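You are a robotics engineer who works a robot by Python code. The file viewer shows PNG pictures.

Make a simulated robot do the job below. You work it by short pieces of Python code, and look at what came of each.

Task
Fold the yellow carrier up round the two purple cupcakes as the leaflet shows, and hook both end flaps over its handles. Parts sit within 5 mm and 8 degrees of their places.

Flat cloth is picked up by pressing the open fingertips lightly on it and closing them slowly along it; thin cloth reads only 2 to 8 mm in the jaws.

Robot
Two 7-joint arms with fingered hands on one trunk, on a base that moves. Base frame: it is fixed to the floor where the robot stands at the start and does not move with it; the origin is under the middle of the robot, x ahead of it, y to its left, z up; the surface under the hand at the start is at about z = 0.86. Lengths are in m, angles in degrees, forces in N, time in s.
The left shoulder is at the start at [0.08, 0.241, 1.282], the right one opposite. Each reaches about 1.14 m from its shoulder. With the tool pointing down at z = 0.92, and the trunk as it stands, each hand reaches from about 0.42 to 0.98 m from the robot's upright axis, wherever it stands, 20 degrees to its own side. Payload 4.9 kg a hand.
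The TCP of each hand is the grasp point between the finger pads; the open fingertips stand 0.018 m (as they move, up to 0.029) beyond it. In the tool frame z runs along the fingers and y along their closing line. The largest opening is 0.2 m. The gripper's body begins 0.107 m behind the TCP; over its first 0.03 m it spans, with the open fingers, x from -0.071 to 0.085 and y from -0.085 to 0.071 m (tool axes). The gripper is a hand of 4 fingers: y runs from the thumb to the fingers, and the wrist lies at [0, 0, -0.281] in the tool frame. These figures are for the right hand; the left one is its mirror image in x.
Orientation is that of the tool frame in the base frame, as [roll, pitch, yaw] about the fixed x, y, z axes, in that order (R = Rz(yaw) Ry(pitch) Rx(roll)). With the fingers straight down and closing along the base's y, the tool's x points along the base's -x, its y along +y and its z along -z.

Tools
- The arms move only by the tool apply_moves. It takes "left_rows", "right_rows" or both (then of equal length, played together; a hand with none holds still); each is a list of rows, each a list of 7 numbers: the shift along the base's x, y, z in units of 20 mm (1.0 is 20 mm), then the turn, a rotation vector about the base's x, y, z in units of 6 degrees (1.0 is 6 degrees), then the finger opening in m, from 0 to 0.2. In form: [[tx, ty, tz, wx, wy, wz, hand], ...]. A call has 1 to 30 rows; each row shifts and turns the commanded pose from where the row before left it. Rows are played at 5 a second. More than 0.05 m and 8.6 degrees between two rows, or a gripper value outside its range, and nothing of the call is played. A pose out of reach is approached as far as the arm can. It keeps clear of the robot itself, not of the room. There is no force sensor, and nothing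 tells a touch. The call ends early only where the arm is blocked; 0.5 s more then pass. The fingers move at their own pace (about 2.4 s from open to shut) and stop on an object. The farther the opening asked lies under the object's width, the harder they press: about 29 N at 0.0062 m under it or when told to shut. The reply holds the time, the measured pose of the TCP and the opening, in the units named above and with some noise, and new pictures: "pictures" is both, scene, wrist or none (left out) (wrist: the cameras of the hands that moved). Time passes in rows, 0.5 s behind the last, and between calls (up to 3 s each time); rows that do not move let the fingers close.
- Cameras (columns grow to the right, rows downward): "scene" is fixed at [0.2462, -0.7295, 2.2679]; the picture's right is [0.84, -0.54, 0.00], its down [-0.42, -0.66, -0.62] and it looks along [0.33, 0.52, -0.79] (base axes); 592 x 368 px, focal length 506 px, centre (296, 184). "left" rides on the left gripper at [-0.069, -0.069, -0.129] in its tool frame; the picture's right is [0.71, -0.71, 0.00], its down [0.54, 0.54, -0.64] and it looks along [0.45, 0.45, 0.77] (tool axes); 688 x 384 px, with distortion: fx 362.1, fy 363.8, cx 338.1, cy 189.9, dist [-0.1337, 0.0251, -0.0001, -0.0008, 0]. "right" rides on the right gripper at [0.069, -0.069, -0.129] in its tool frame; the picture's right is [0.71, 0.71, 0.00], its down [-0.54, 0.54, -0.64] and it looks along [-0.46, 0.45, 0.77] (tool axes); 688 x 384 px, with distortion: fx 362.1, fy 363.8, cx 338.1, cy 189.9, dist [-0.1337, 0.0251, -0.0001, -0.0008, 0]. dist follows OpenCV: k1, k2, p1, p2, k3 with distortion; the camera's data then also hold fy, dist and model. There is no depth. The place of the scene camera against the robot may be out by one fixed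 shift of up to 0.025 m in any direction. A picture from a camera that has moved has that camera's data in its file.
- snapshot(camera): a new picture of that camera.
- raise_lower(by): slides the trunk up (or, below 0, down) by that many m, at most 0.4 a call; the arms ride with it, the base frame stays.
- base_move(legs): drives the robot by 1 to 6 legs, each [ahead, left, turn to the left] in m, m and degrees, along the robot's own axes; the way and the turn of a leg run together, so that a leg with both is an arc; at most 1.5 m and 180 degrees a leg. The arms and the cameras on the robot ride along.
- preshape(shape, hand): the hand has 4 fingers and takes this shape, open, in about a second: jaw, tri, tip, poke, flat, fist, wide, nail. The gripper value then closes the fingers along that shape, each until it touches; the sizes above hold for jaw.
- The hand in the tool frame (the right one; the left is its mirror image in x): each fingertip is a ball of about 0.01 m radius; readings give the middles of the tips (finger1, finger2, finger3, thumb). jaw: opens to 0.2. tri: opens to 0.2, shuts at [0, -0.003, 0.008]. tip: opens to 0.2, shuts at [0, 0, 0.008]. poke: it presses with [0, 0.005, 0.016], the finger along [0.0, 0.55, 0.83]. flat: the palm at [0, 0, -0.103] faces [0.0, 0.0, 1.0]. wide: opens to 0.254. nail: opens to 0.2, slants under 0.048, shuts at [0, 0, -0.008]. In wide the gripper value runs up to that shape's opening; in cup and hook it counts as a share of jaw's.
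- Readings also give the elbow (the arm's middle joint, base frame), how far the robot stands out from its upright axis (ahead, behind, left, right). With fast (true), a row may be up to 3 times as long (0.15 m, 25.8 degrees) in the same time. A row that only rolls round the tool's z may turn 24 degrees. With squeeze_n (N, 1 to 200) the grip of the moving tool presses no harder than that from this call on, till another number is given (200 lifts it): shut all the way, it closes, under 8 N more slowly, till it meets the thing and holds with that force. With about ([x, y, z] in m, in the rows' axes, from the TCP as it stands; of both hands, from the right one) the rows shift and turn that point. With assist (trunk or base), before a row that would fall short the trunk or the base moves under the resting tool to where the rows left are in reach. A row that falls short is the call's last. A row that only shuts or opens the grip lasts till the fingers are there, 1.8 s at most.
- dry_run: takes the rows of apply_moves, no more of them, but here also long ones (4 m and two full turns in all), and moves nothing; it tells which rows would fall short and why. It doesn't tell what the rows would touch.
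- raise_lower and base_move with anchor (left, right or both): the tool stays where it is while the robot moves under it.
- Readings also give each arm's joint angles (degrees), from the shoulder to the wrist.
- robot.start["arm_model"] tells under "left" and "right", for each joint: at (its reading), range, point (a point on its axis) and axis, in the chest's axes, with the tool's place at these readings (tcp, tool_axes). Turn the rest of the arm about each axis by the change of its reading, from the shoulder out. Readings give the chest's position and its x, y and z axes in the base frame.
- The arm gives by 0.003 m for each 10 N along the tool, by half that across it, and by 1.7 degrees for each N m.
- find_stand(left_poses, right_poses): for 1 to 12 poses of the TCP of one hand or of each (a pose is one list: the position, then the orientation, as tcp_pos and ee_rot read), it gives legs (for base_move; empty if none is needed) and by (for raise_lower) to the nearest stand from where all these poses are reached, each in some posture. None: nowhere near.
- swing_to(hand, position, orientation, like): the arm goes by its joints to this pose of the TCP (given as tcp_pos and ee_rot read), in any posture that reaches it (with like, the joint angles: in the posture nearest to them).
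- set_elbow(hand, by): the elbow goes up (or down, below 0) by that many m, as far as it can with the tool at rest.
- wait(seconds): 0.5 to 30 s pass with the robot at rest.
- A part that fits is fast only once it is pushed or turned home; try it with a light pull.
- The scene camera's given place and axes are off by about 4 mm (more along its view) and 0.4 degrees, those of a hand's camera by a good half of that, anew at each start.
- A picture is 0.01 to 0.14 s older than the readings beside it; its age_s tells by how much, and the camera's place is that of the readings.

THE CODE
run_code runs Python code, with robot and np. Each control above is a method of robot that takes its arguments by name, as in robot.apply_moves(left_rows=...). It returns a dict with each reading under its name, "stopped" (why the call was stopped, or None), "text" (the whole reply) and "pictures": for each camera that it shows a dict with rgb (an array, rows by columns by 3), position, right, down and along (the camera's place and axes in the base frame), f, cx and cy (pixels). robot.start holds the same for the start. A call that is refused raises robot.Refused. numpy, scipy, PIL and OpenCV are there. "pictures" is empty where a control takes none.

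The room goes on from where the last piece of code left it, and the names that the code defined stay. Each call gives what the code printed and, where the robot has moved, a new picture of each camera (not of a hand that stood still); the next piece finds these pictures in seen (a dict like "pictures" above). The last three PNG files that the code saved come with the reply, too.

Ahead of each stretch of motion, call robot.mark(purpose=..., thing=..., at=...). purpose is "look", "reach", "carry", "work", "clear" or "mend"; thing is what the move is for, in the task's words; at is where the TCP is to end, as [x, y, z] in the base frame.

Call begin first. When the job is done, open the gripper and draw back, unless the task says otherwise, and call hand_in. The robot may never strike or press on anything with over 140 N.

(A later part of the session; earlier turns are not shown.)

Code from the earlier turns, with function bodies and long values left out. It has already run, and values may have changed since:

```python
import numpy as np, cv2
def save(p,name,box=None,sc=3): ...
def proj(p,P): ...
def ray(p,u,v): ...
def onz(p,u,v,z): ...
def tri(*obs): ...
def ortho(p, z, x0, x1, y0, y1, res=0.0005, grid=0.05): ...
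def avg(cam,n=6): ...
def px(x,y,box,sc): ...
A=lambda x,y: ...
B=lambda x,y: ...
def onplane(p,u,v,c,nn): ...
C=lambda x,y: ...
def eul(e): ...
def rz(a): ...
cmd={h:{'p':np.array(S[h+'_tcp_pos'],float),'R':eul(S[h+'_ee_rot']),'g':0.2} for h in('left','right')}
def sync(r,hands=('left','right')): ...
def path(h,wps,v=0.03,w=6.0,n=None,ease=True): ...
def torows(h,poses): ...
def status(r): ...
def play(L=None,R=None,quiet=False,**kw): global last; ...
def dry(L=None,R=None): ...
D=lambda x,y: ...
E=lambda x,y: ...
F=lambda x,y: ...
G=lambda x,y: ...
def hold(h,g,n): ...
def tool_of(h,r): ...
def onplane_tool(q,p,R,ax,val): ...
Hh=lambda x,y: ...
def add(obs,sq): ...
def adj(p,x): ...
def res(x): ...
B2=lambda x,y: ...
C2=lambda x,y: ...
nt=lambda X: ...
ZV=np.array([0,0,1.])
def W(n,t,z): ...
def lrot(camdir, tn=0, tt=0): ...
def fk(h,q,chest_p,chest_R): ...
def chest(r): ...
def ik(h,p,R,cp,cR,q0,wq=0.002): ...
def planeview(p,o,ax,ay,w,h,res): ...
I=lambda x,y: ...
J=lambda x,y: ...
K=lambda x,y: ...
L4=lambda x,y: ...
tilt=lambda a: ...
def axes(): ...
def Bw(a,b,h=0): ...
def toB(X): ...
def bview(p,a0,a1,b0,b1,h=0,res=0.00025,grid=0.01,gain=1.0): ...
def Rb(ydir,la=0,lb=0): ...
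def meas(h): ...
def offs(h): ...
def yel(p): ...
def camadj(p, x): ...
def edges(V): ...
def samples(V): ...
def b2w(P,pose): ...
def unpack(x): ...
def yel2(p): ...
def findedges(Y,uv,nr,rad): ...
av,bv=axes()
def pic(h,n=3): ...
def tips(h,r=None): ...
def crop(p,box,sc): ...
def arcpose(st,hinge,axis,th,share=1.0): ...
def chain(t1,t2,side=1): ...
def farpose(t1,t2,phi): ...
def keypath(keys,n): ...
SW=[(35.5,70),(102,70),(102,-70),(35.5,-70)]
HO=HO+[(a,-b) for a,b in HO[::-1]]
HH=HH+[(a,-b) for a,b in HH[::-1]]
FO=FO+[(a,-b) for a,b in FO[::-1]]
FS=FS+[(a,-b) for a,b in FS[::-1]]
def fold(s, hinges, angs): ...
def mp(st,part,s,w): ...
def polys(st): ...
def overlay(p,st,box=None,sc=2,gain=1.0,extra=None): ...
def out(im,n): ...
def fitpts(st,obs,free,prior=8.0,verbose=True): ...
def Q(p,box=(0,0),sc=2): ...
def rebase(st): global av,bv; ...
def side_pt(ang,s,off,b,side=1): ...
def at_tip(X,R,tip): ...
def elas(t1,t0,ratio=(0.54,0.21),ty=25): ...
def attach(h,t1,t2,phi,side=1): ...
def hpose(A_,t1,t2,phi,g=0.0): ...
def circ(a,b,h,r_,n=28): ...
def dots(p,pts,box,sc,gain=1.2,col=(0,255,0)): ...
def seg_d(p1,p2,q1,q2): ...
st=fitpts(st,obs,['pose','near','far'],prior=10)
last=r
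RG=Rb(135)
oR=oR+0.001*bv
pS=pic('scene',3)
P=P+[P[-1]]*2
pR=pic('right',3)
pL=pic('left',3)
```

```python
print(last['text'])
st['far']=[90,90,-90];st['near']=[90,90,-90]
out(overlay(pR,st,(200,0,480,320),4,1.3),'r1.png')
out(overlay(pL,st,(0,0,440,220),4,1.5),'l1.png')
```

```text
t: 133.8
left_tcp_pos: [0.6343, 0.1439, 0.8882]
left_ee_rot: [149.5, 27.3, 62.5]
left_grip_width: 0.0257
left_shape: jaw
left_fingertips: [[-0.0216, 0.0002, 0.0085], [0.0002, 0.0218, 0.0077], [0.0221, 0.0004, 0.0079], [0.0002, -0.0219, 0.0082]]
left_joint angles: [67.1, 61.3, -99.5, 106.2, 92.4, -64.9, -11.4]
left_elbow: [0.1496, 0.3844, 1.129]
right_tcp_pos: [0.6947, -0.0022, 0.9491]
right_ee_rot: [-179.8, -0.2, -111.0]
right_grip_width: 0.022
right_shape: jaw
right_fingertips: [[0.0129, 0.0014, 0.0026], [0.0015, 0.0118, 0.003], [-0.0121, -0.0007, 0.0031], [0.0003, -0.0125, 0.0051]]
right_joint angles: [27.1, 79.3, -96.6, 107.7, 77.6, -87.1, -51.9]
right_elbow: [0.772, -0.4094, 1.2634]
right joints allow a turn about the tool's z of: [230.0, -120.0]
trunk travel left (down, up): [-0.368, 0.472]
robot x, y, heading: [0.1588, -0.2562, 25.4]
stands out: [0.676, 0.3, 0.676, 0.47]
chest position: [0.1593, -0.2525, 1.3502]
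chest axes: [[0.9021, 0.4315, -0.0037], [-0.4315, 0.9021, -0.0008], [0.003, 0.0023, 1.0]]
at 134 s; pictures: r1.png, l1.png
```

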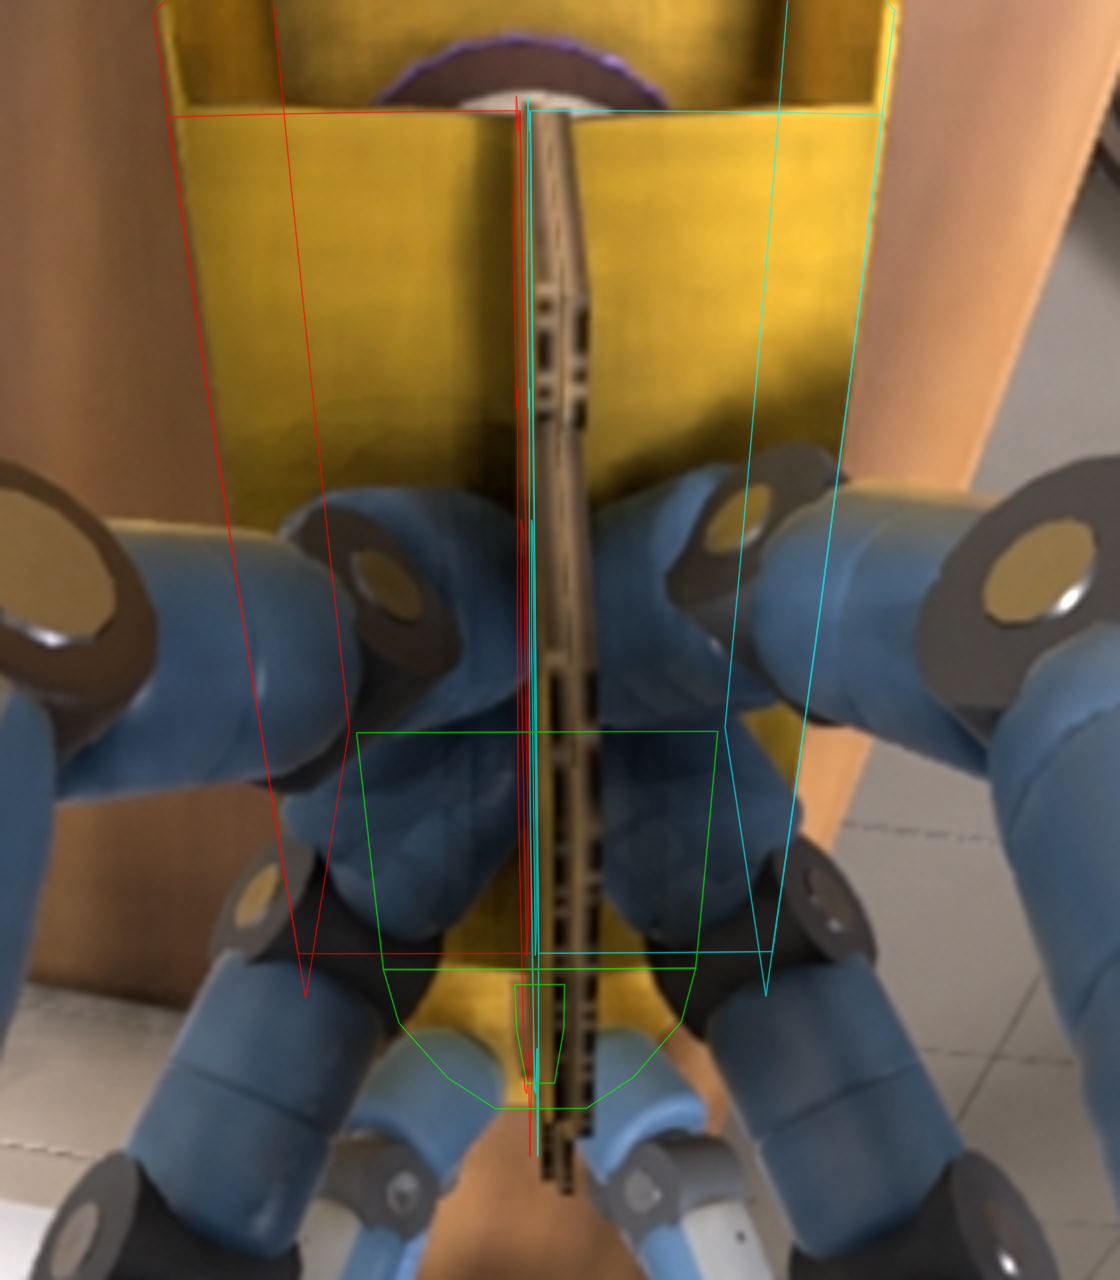

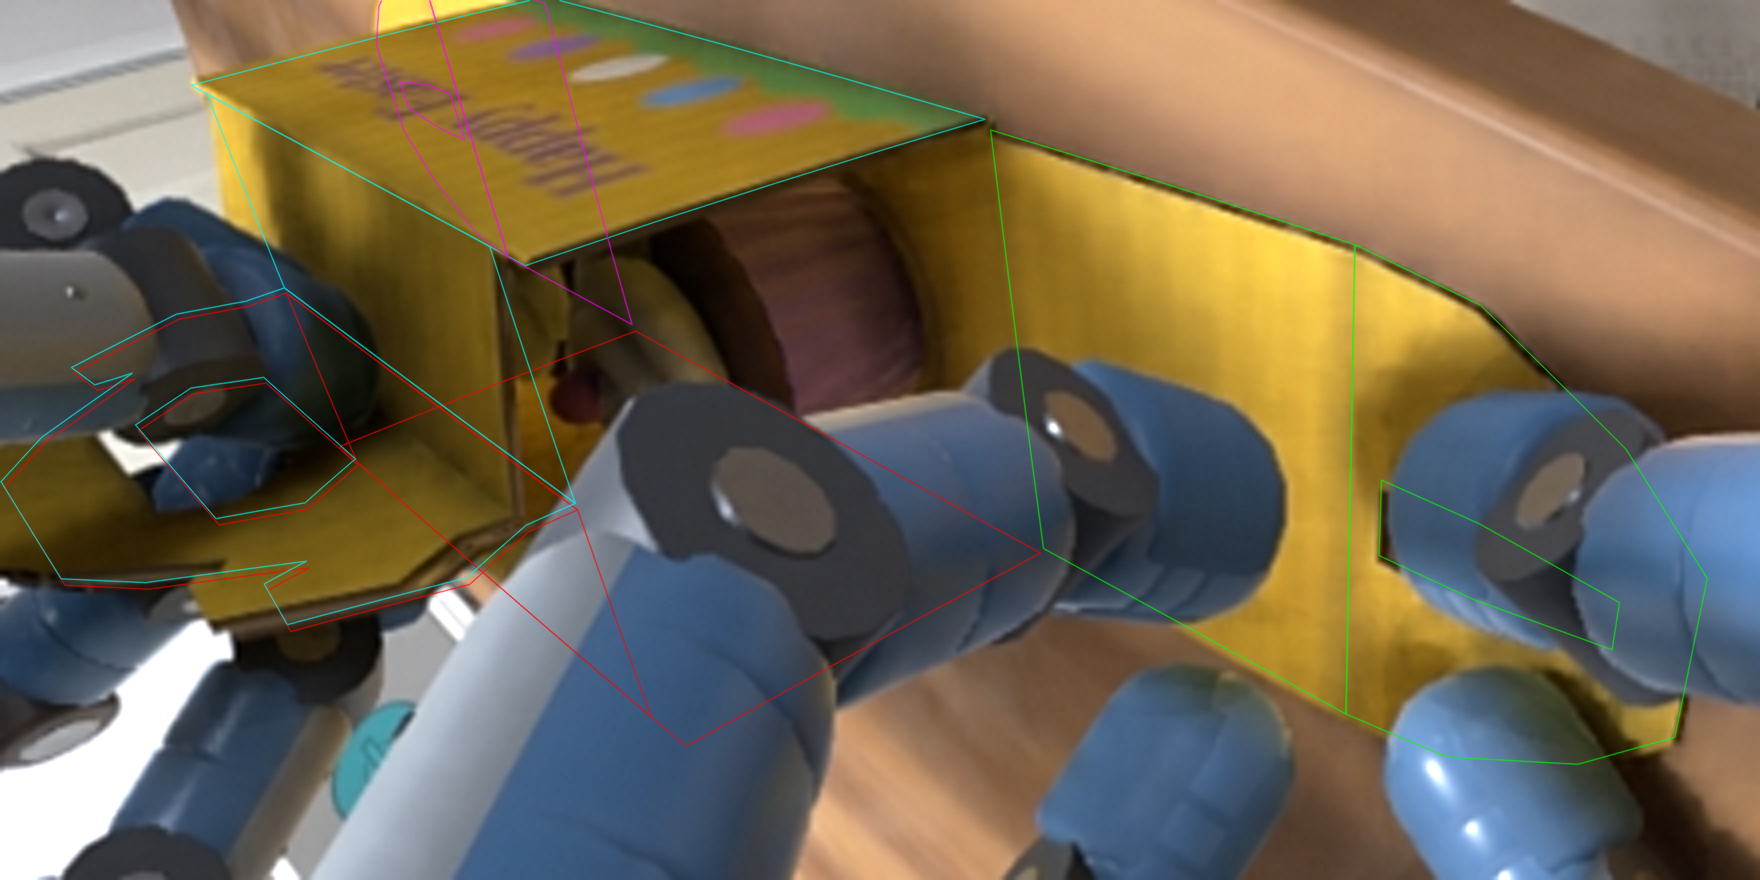

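```python
print(HO,HH,FO,FS,SW)
qL=Q(pL,(0,0),4);qR=Q(pR,(200,0),4)
obs=[(qL(525,265),'near',102,70),(qL(193,85),'near',102,-70),(qL(515,520),'near',137,60),(qL(189,583),'near',174,45.5),(qL(213,622),'near',174,57.8),(qL(400,583),'near',154.7,66),(qL(985,120),'near',35.5,70),
(qR(183,107),'far',102,-60),(qR(877,106),'near',102,-60),(qR(537,112),'far',137,-60),(qR(562,112),'near',137,-60),(qR(545,290),'far',154.7,-66),(qR(578,295),'near',154.7,-66),(qR(545,415),'far',174,-57.8),(qR(578,425),'near',174,-57.8)]
s2=fitpts(st,obs,['far','near','pose'])
for sd in('far','near'): print(sd,[ (toB(mp(s2,sd,s,0))*1000).round(1) for s in(102,137,192.7)])
out(overlay(pR,s2,(200,0,480,320),4,1.3),'r1.png')
out(overlay(pL,s2,(0,0,440,220),4,1.5),'l1.png')
save(pS,'s.png',(680//3,160//3,1000//3,500//3),10)
```

```text
[(137, 60), (144, 60), (154.7, 66), (174.5, 57.8), (173.4, 45.5), (167.6, 44.5), (184.6, 31.4), (192.7, 20.1), (192.7, -20.1), (184.6, -31.4), (167.6, -44.5), (173.4, -45.5), (174.5, -57.8), (154.7, -66), (144, -60), (137, -60)] [(152.6, 21.3), (162.3, 28.3), (172.6, 21.8), (172.6, -21.8), (162.3, -28.3), (152.6, -21.3)] [(137, 34.2), (154.9, 32.1), (174.9, 22), (186.9, 11), (186.9, -11), (174.9, -22), (154.9, -32.1), (137, -34.2)] [(142, 5.5), (157, 5.4), (177, 3.3), (177, -3.3), (157, -5.4), (142, -5.5)] [(35.5, 70), (102, 70), (102, -70), (35.5, -70)]
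{'pose': [0.1, 2.7, 0.4], 'far': [96.2, 52.9, -57.7], 'near': [88.9, 77.6, -80.9], 'left': [0, 0], 'right': [0, 0]} res [ 2.3  0.5  1.2  1.7  0.6  1.   2.6 13.5  8.3 20.6 12.6 24.7 35.2  4.4
 21. ]
far [array([28.5,  2.9, 65.2]), array([-1.5,  2.7, 83.2]), array([ -2.9,   2.7, 138.9])]
near [array([-36.7,   2.4,  65.6]), array([-2.6,  2.7, 73.7]), array([ -6.9,   2.7, 129.3])]
at 134 s; pictures: r1.png, l1.png, s.png
```

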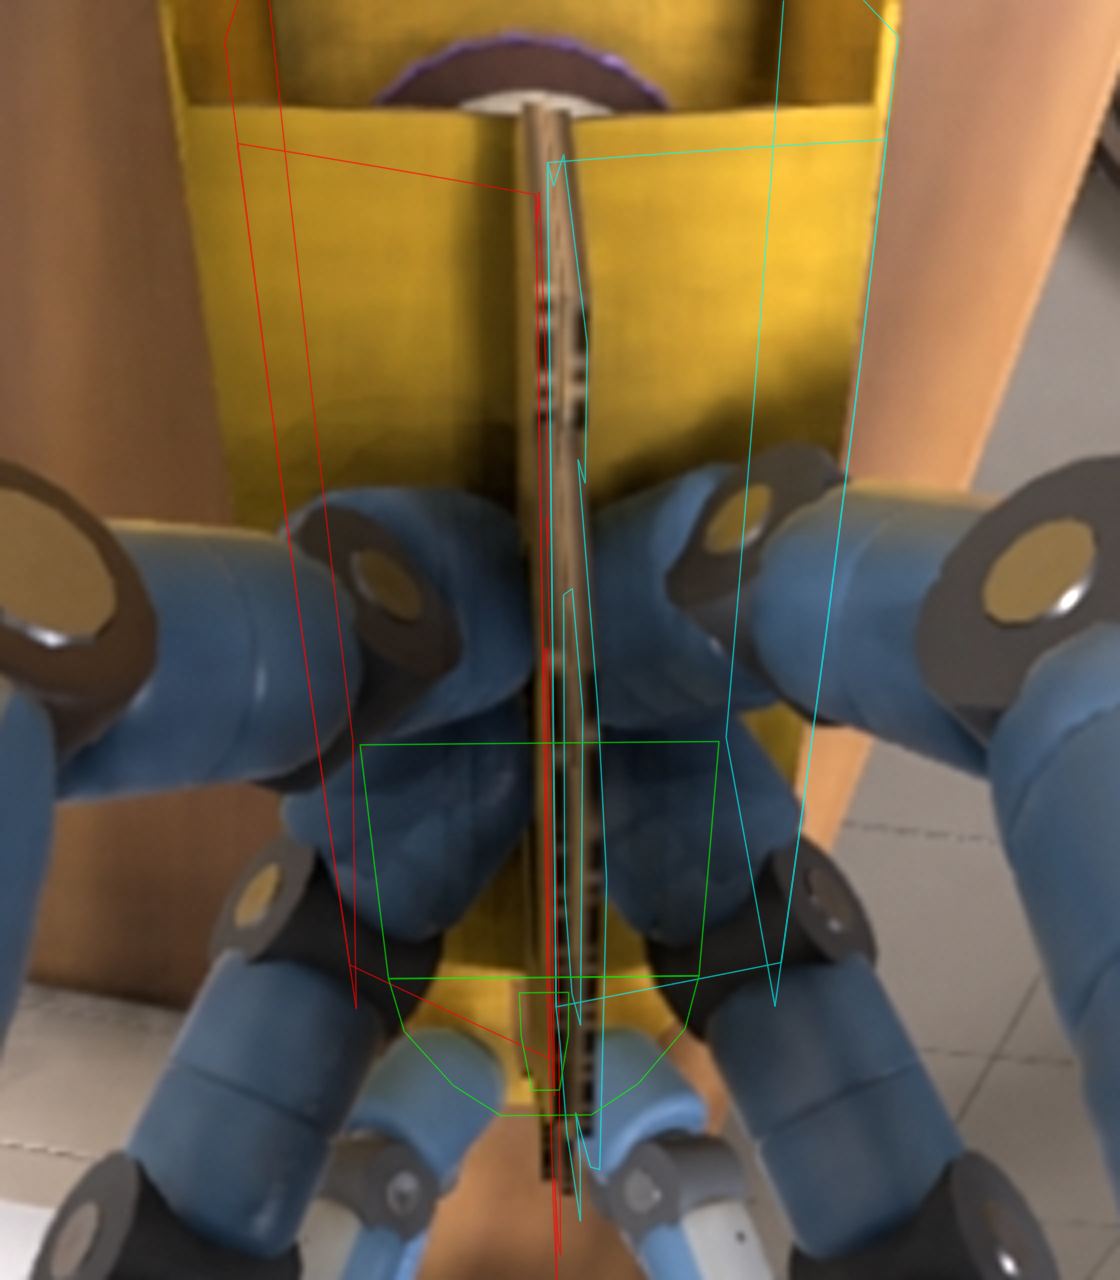

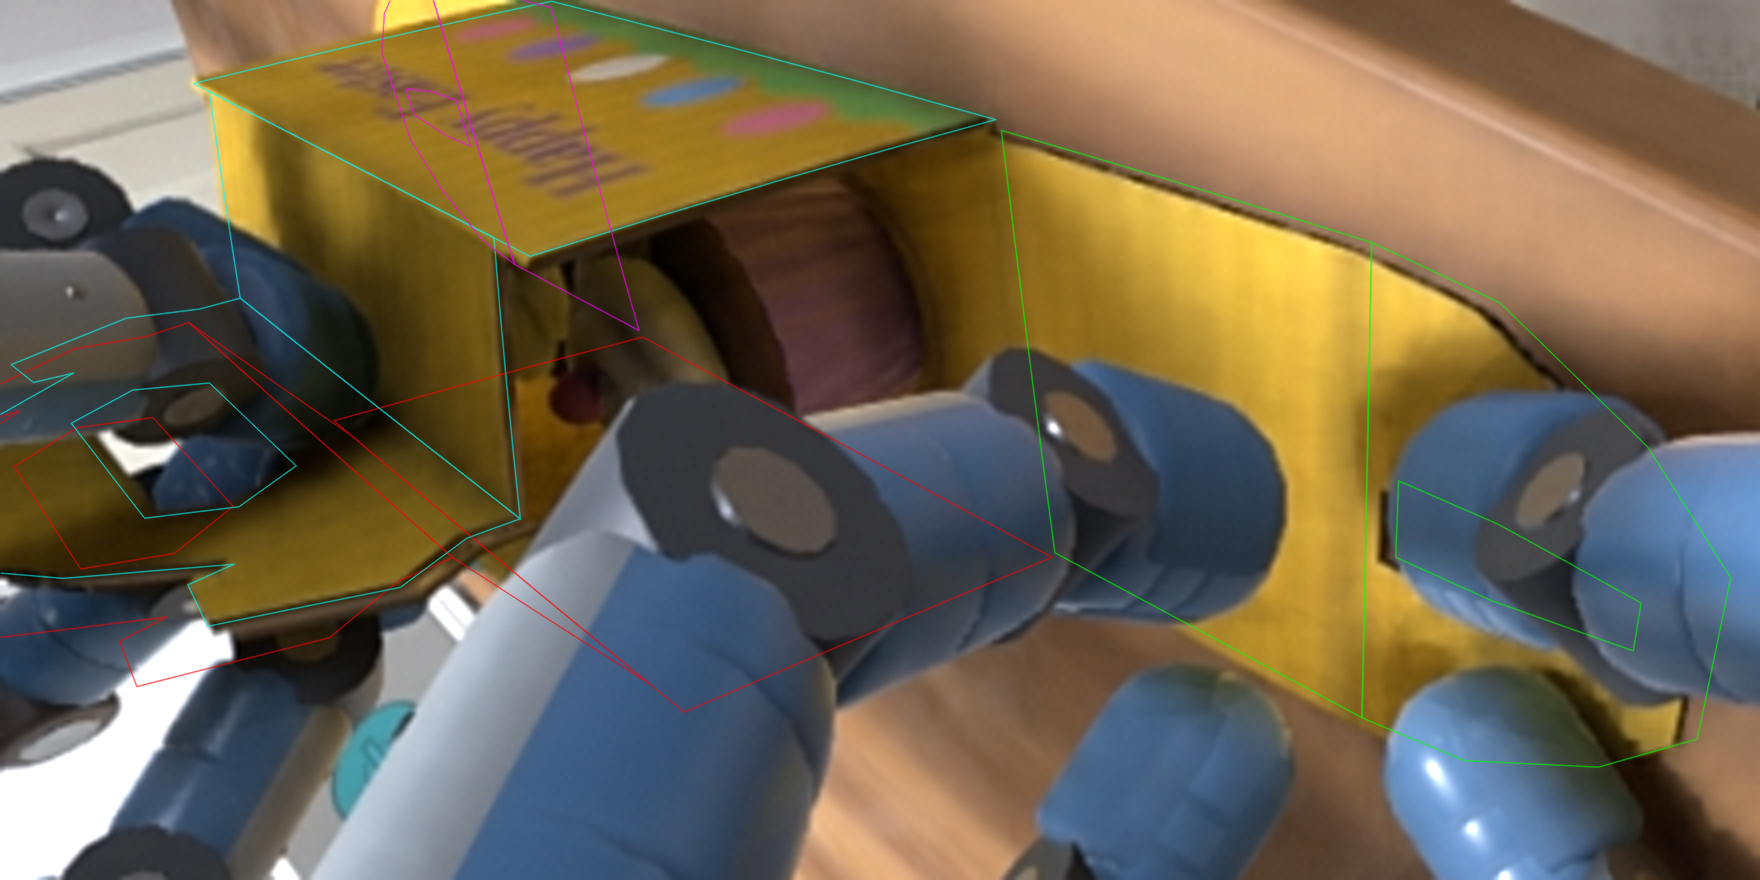

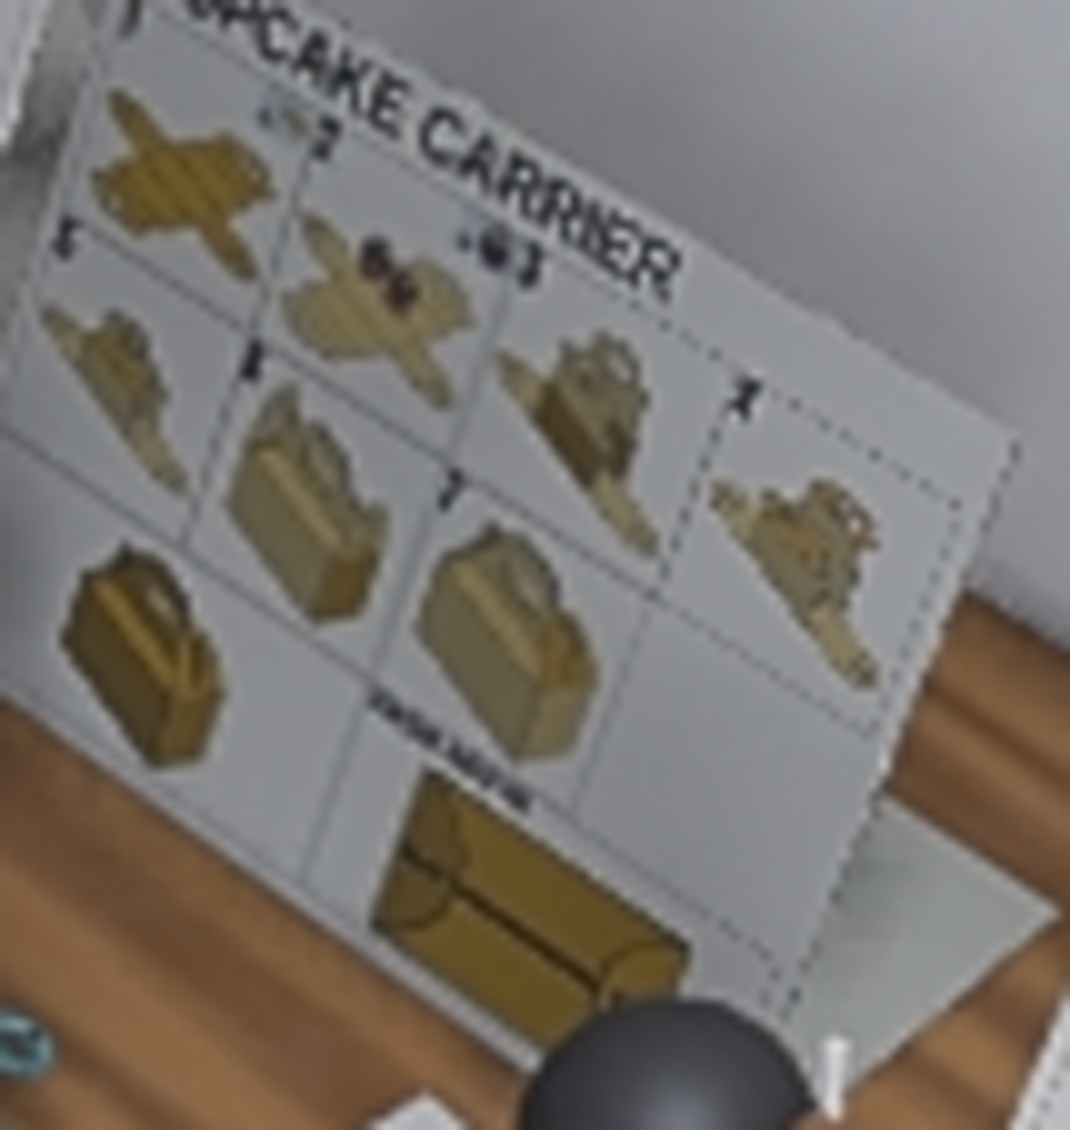

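```python
obs=[(qL(525,265),'near',102,70),(qL(193,85),'near',102,-70),(qL(515,520),'near',137,60),(qL(189,583),'near',173.4,45.5),(qL(213,622),'near',174.5,57.8),(qL(400,583),'near',154.7,66),(qL(985,120),'near',35.5,70),
(qR(183,107),'far',102,-60),(qR(877,106),'near',102,-60),(qR(537,112),'far',137,-60),(qR(562,112),'near',137,-60),(qR(545,290),'far',174.5,-57.8),(qR(578,295),'near',174.5,-57.8),(qR(545,415),'far',173.4,-45.5),(qR(578,425),'near',173.4,-45.5)]
s2=fitpts(st,obs,['far','near','pose'])
for sd in('far','near'): print(sd,[ (toB(mp(s2,sd,s,0))*1000).round(1) for s in(102,137,192.7)])
out(overlay(pR,s2,(200,0,480,320),4,1.3),'r1.png')
out(overlay(pL,s2,(0,0,440,220),4,1.5),'l1.png')
```

```text
{'pose': [0.3, -1.0, -0.1], 'far': [91.7, 81.3, -81.7], 'near': [89.8, 78.0, -82.7], 'left': [0, 0], 'right': [0, 0]} res [0.8 1.  0.7 0.5 0.6 0.7 1.1 0.4 1.6 0.4 6.1 3.  0.4 1.1 3. ]
far [array([33.7, -1.1, 65.6]), array([-1. , -1. , 69.8]), array([ -2.3,  -1. , 125.5])]
near [array([-35.4,  -0.9,  65.6]), array([-1.2, -1. , 73. ]), array([ -5.9,  -1. , 128.5])]
at 134 s; pictures: r1.png, l1.png
```

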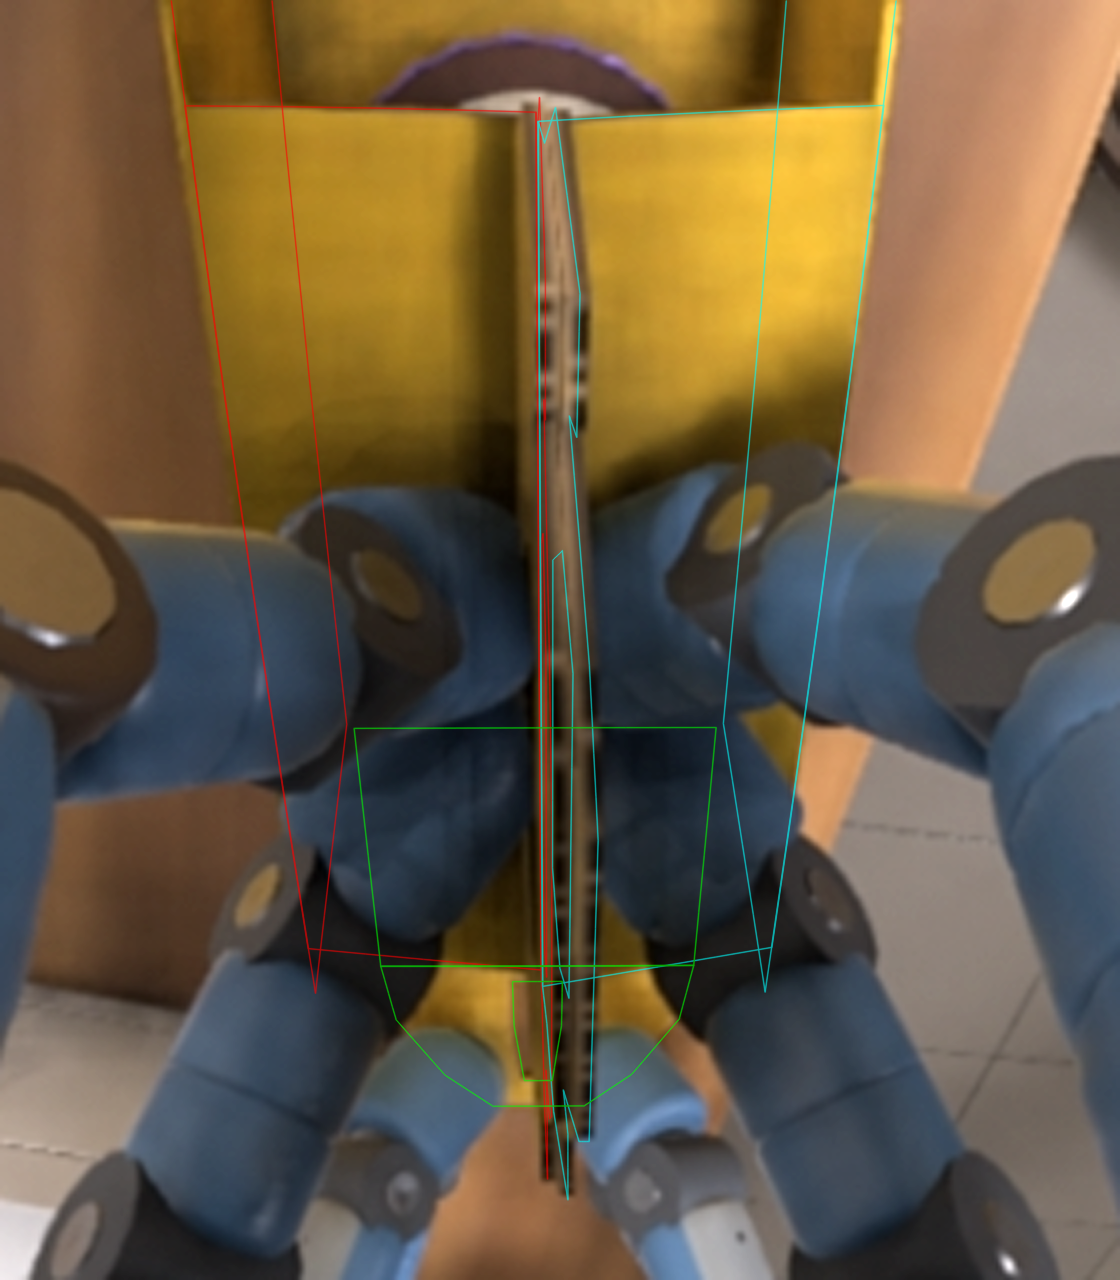

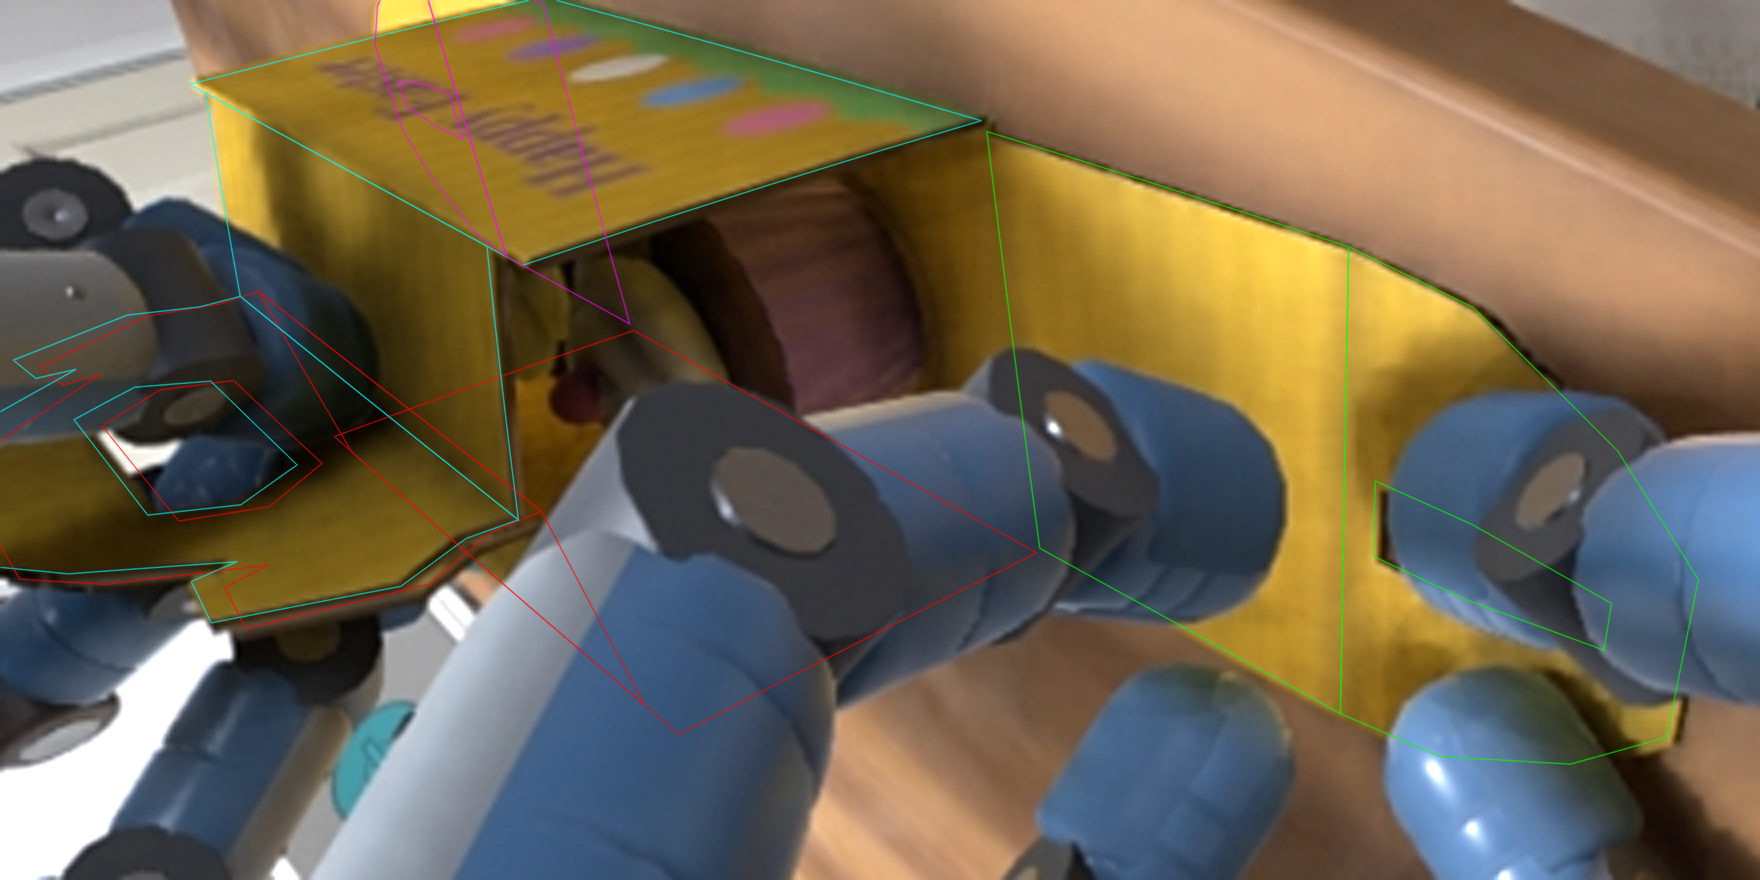

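```python
st=s2
for nm,(x,y) in {'teal':(655,465),'teal2':(688,475),'purple':(565,487),'yellow':(505,432),'tube':(648,378)}.items():
    print(nm,(toB(onz(pS,x/3,y/3,0.872))*1000).round(0))
def Ipose(h,b,hh,lam,g,a=0.0):
    """pose whose inner fingertip pair is centred at box (a,b,hh) in mm"""
    r=0.010+g/2
    if h=='left': R=Rb(315,0,lam); t=np.array([-r/2,r/2,0.008])
    return (Bw(a/1000,b/1000,hh/1000)-R.apply(t),R,g)
oL=np.array([-0.001,0.0004,0])
q=Ipose('left',205,25,55,0.004); print(toB(q[0]))
w1=(cmd['left']['p']+0.012*ZV+0.014*bv,Rb(315,0,43),0.02)
PL=path('left',[w1,(q[0]+oL,q[1],q[2])],v=0.018,w=4)
print(len(PL))
PR=hold('right',0.0,len(PL)-2)
PR+= [(p,R,0.0) for p,R,g in path('right',[(cmd['right']['p']+0.056*ZV,RG,0.0)],n=9)]
PL2=PL+[PL[-1]]*(len(PR)-len(PL))
dry(PL2,PR);
for p,R,g in PL:
    r_=0.01+g/2; print([(toB(p+R.apply(t))*1000).round(0) for t in([-r_,0,.008],[r_,0,.008],[0.066,0,-0.055])])
```

```text
teal [153. 431.   9.]
teal2 [162. 388.   9.]
purple [ 66. 499.   9.]
yellow [ 93. 619.   9.]
tube [262. 531.   9.]
[1.32040561e-17 2.16420174e-01 2.26378759e-02]
6
every row is in reach
left fingertips at the last pose, as now bent (base frame): [[0.598, 0.175, 0.892], [0.627, 0.188, 0.892], [0.62, 0.204, 0.867], [0.591, 0.191, 0.867]]
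right fingertips at the last pose, as now bent (base frame): [[0.689, -0.014, 1.002], [0.683, 0.001, 1.002], [0.7, 0.009, 1.002], [0.706, -0.007, 1.0]]
[array([-12., 146.,  32.]), array([ 18., 170.,  11.]), array([ 48., 235.,  39.])]
[array([-12., 158.,  38.]), array([ 17., 178.,  19.]), array([ 49., 245.,  43.])]
[array([-10., 173.,  38.]), array([ 14., 190.,  20.]), array([ 49., 259.,  38.])]
[array([-10., 188.,  34.]), array([ 11., 202.,  18.]), array([ 48., 273.,  30.])]
[array([ -9., 201.,  29.]), array([  9., 211.,  14.]), array([ 46., 284.,  21.])]
[array([ -9., 206.,  25.]), array([  8., 216.,  11.]), array([ 46., 289.,  16.])]
at 134 s; pictures: scene
```

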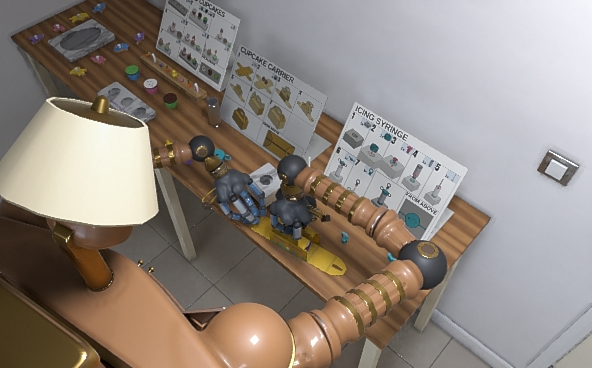

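```python
q=Ipose('left',205,28,53,0.004)
robot.mark(purpose="reach",thing="left end flap of the yellow carrier (carrier lifted by its handles)",at=q[0].tolist())
PL=path('left',[w1,(q[0]+oL,q[1],q[2])],v=0.016,w=4)
PR=hold('right',0.0,len(PL)-2)
pR0=cmd['right']['p'].copy()
PR+= [(p,R,0.0) for p,R,g in path('right',[(pR0+0.056*ZV,RG,0.0)],n=10)]
r=play(L=PL,R=PR,squeeze_n=20)
print(tips('right')*1000);print(tips('left')*1000)
pR=pic('right',3);pL=pic('left',3)
save(pR,'r1.png',sc=2);save(pL,'l1.png',sc=2)
```

```text
t 136.9 stopped None
left [0.6057, 0.1945, 0.8877] [136.9, 34.7, 55.3] g 0.0044 err mm [-0.8 -1.6 -0.9] deg [-0.2  0.2  0.3] J [74.9, 55.5, -96.9, 97.8, 105.8, -70.3, -31.0] elb [0.0983, 0.3621, 1.0937]
right [0.6934, -0.0025, 1.0042] [-180.0, 0.0, -111.0] g 0.0223 err mm [ 0.8  0.  -0.7] deg [-0.  -0.   0.1] J [27.2, 82.7, -92.4, 109.6, 82.1, -90.1, -51.0] elb [0.7766, -0.4083, 1.2912]
[[ -9.82375344  -8.13294281 138.39822952]
 [-11.19654981   7.77445893 138.59822952]
 [  7.25747365   8.58625816 138.49822952]
 [  7.14808257  -8.80879957 137.89822952]]
[[-11.00217095 204.77084691  27.07638126]
 [  7.24425414 204.37826908  27.13846258]
 [  7.24825061 215.56017367  13.07379075]
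 [-12.19555695 215.08906575  12.99376113]]
at 137 s; pictures: scene, right, left, r1.png, l1.png
```

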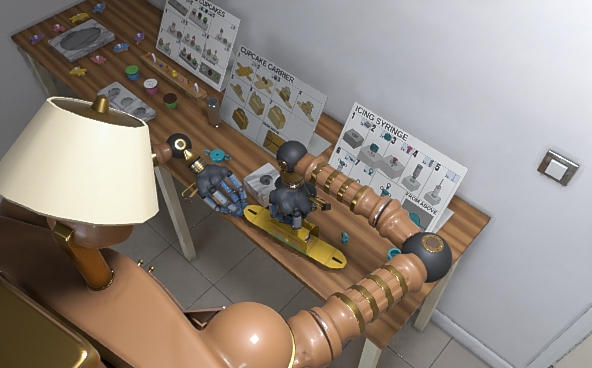

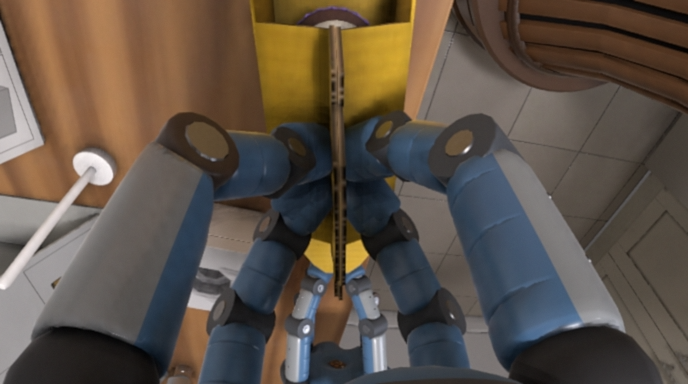

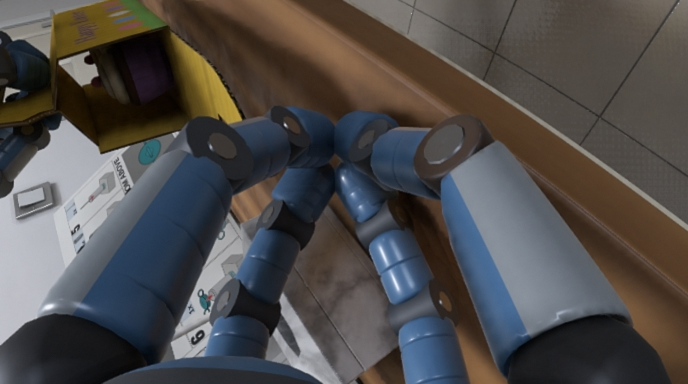

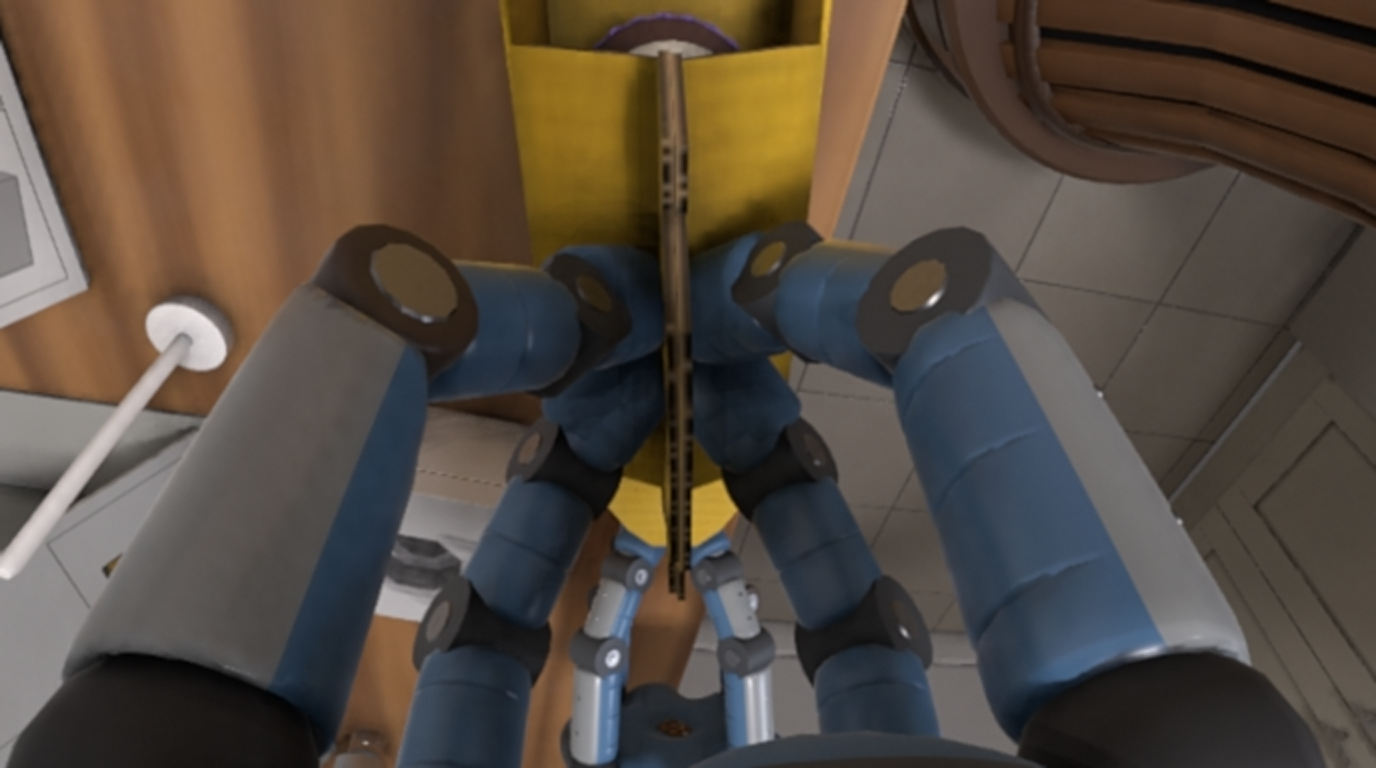

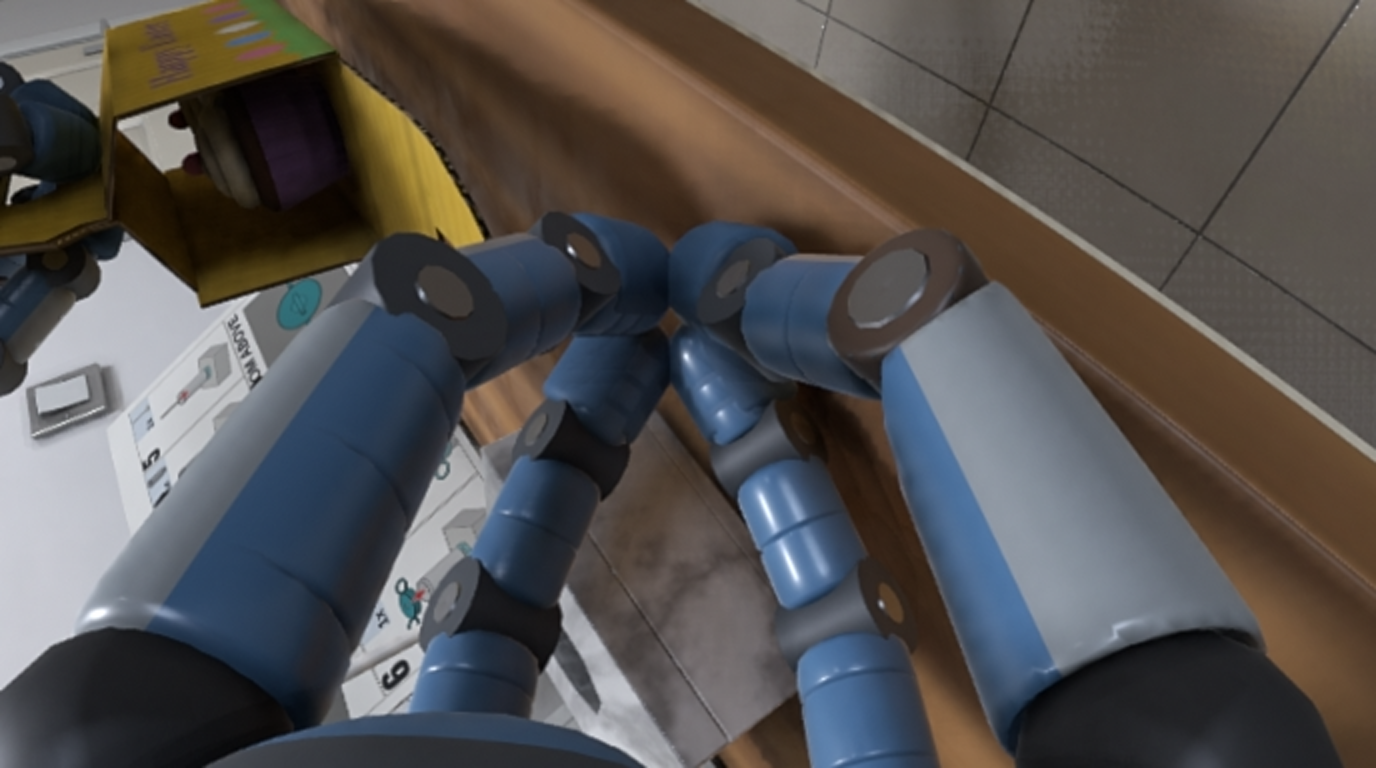

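```python
import copy
qL=Q(pL,(0,0),2);qR=Q(pR,(0,0),2)
s3=copy.deepcopy(st); s3['pose']=[-1.5,-1,0,48]; s3['far']=[91,68,-69]; s3['near']=[91,68,-69]
obs=[(qL(111,115),'near',102,70),(qL(109,29),'near',102,-70),(qL(336,54),'near',35.5,70),(qL(202,305),'far',102,70),(qL(108,222),'near',137,60),
(qR(510,44),'far',102,-60),(qR(826,42),'near',102,-60),(qR(665,53),'far',137,-60),(qR(678,53),'near',137,-60),(qR(667,143),'far',174.5,-57.8),(qR(682,144),'near',174.5,-57.8),(qR(667,207),'far',173.4,-45.5),(qR(682,208),'near',173.4,-45.5),(qL(439,229),'left',142,-5.5)]
s3=fitpts(s3,obs,['far','near','pose','left'])
for sd in('far','near'): print(sd,[ (toB(mp(s3,sd,s,0))*1000).round(1) for s in(102,137,192.7)])
print([(toB(mp(s3,'left',s,0))*1000).round(1) for s in(71,137,187)])
out(overlay(pR,s3,(200,0,480,320),4,1.3),'r1.png')
out(overlay(pL,s3,(0,0,360,200),5,1.7),'l1.png')
```

```text
{'pose': [-0.7, 0.1, -0.6, 47.7], 'far': [92.8, 65.2, -67.4], 'near': [91.8, 63.3, -67.1], 'left': [0.4, 0.0], 'right': [0, 0]} res [3.3 3.7 1.6 0.9 2.2 3.6 1.  0.5 2.2 2.  0.4 2.  4.  1. ]
far [array([ 31.5,  -0.3, 113.2]), array([-1.000e+00,  1.000e-01,  1.263e+02]), array([-1.60e+00,  1.00e-01,  1.82e+02])]
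near [array([-34.2,   0.4, 113.3]), array([-2.40e+00,  1.00e-01,  1.28e+02]), array([-4.300e+00,  1.000e-01,  1.836e+02])]
[array([-0. , 71.1, 46.8]), array([  0.7, 137.1,  47.3]), array([  1.2, 187.1,  47.7])]
at 137 s; pictures: r1.png, l1.png
```

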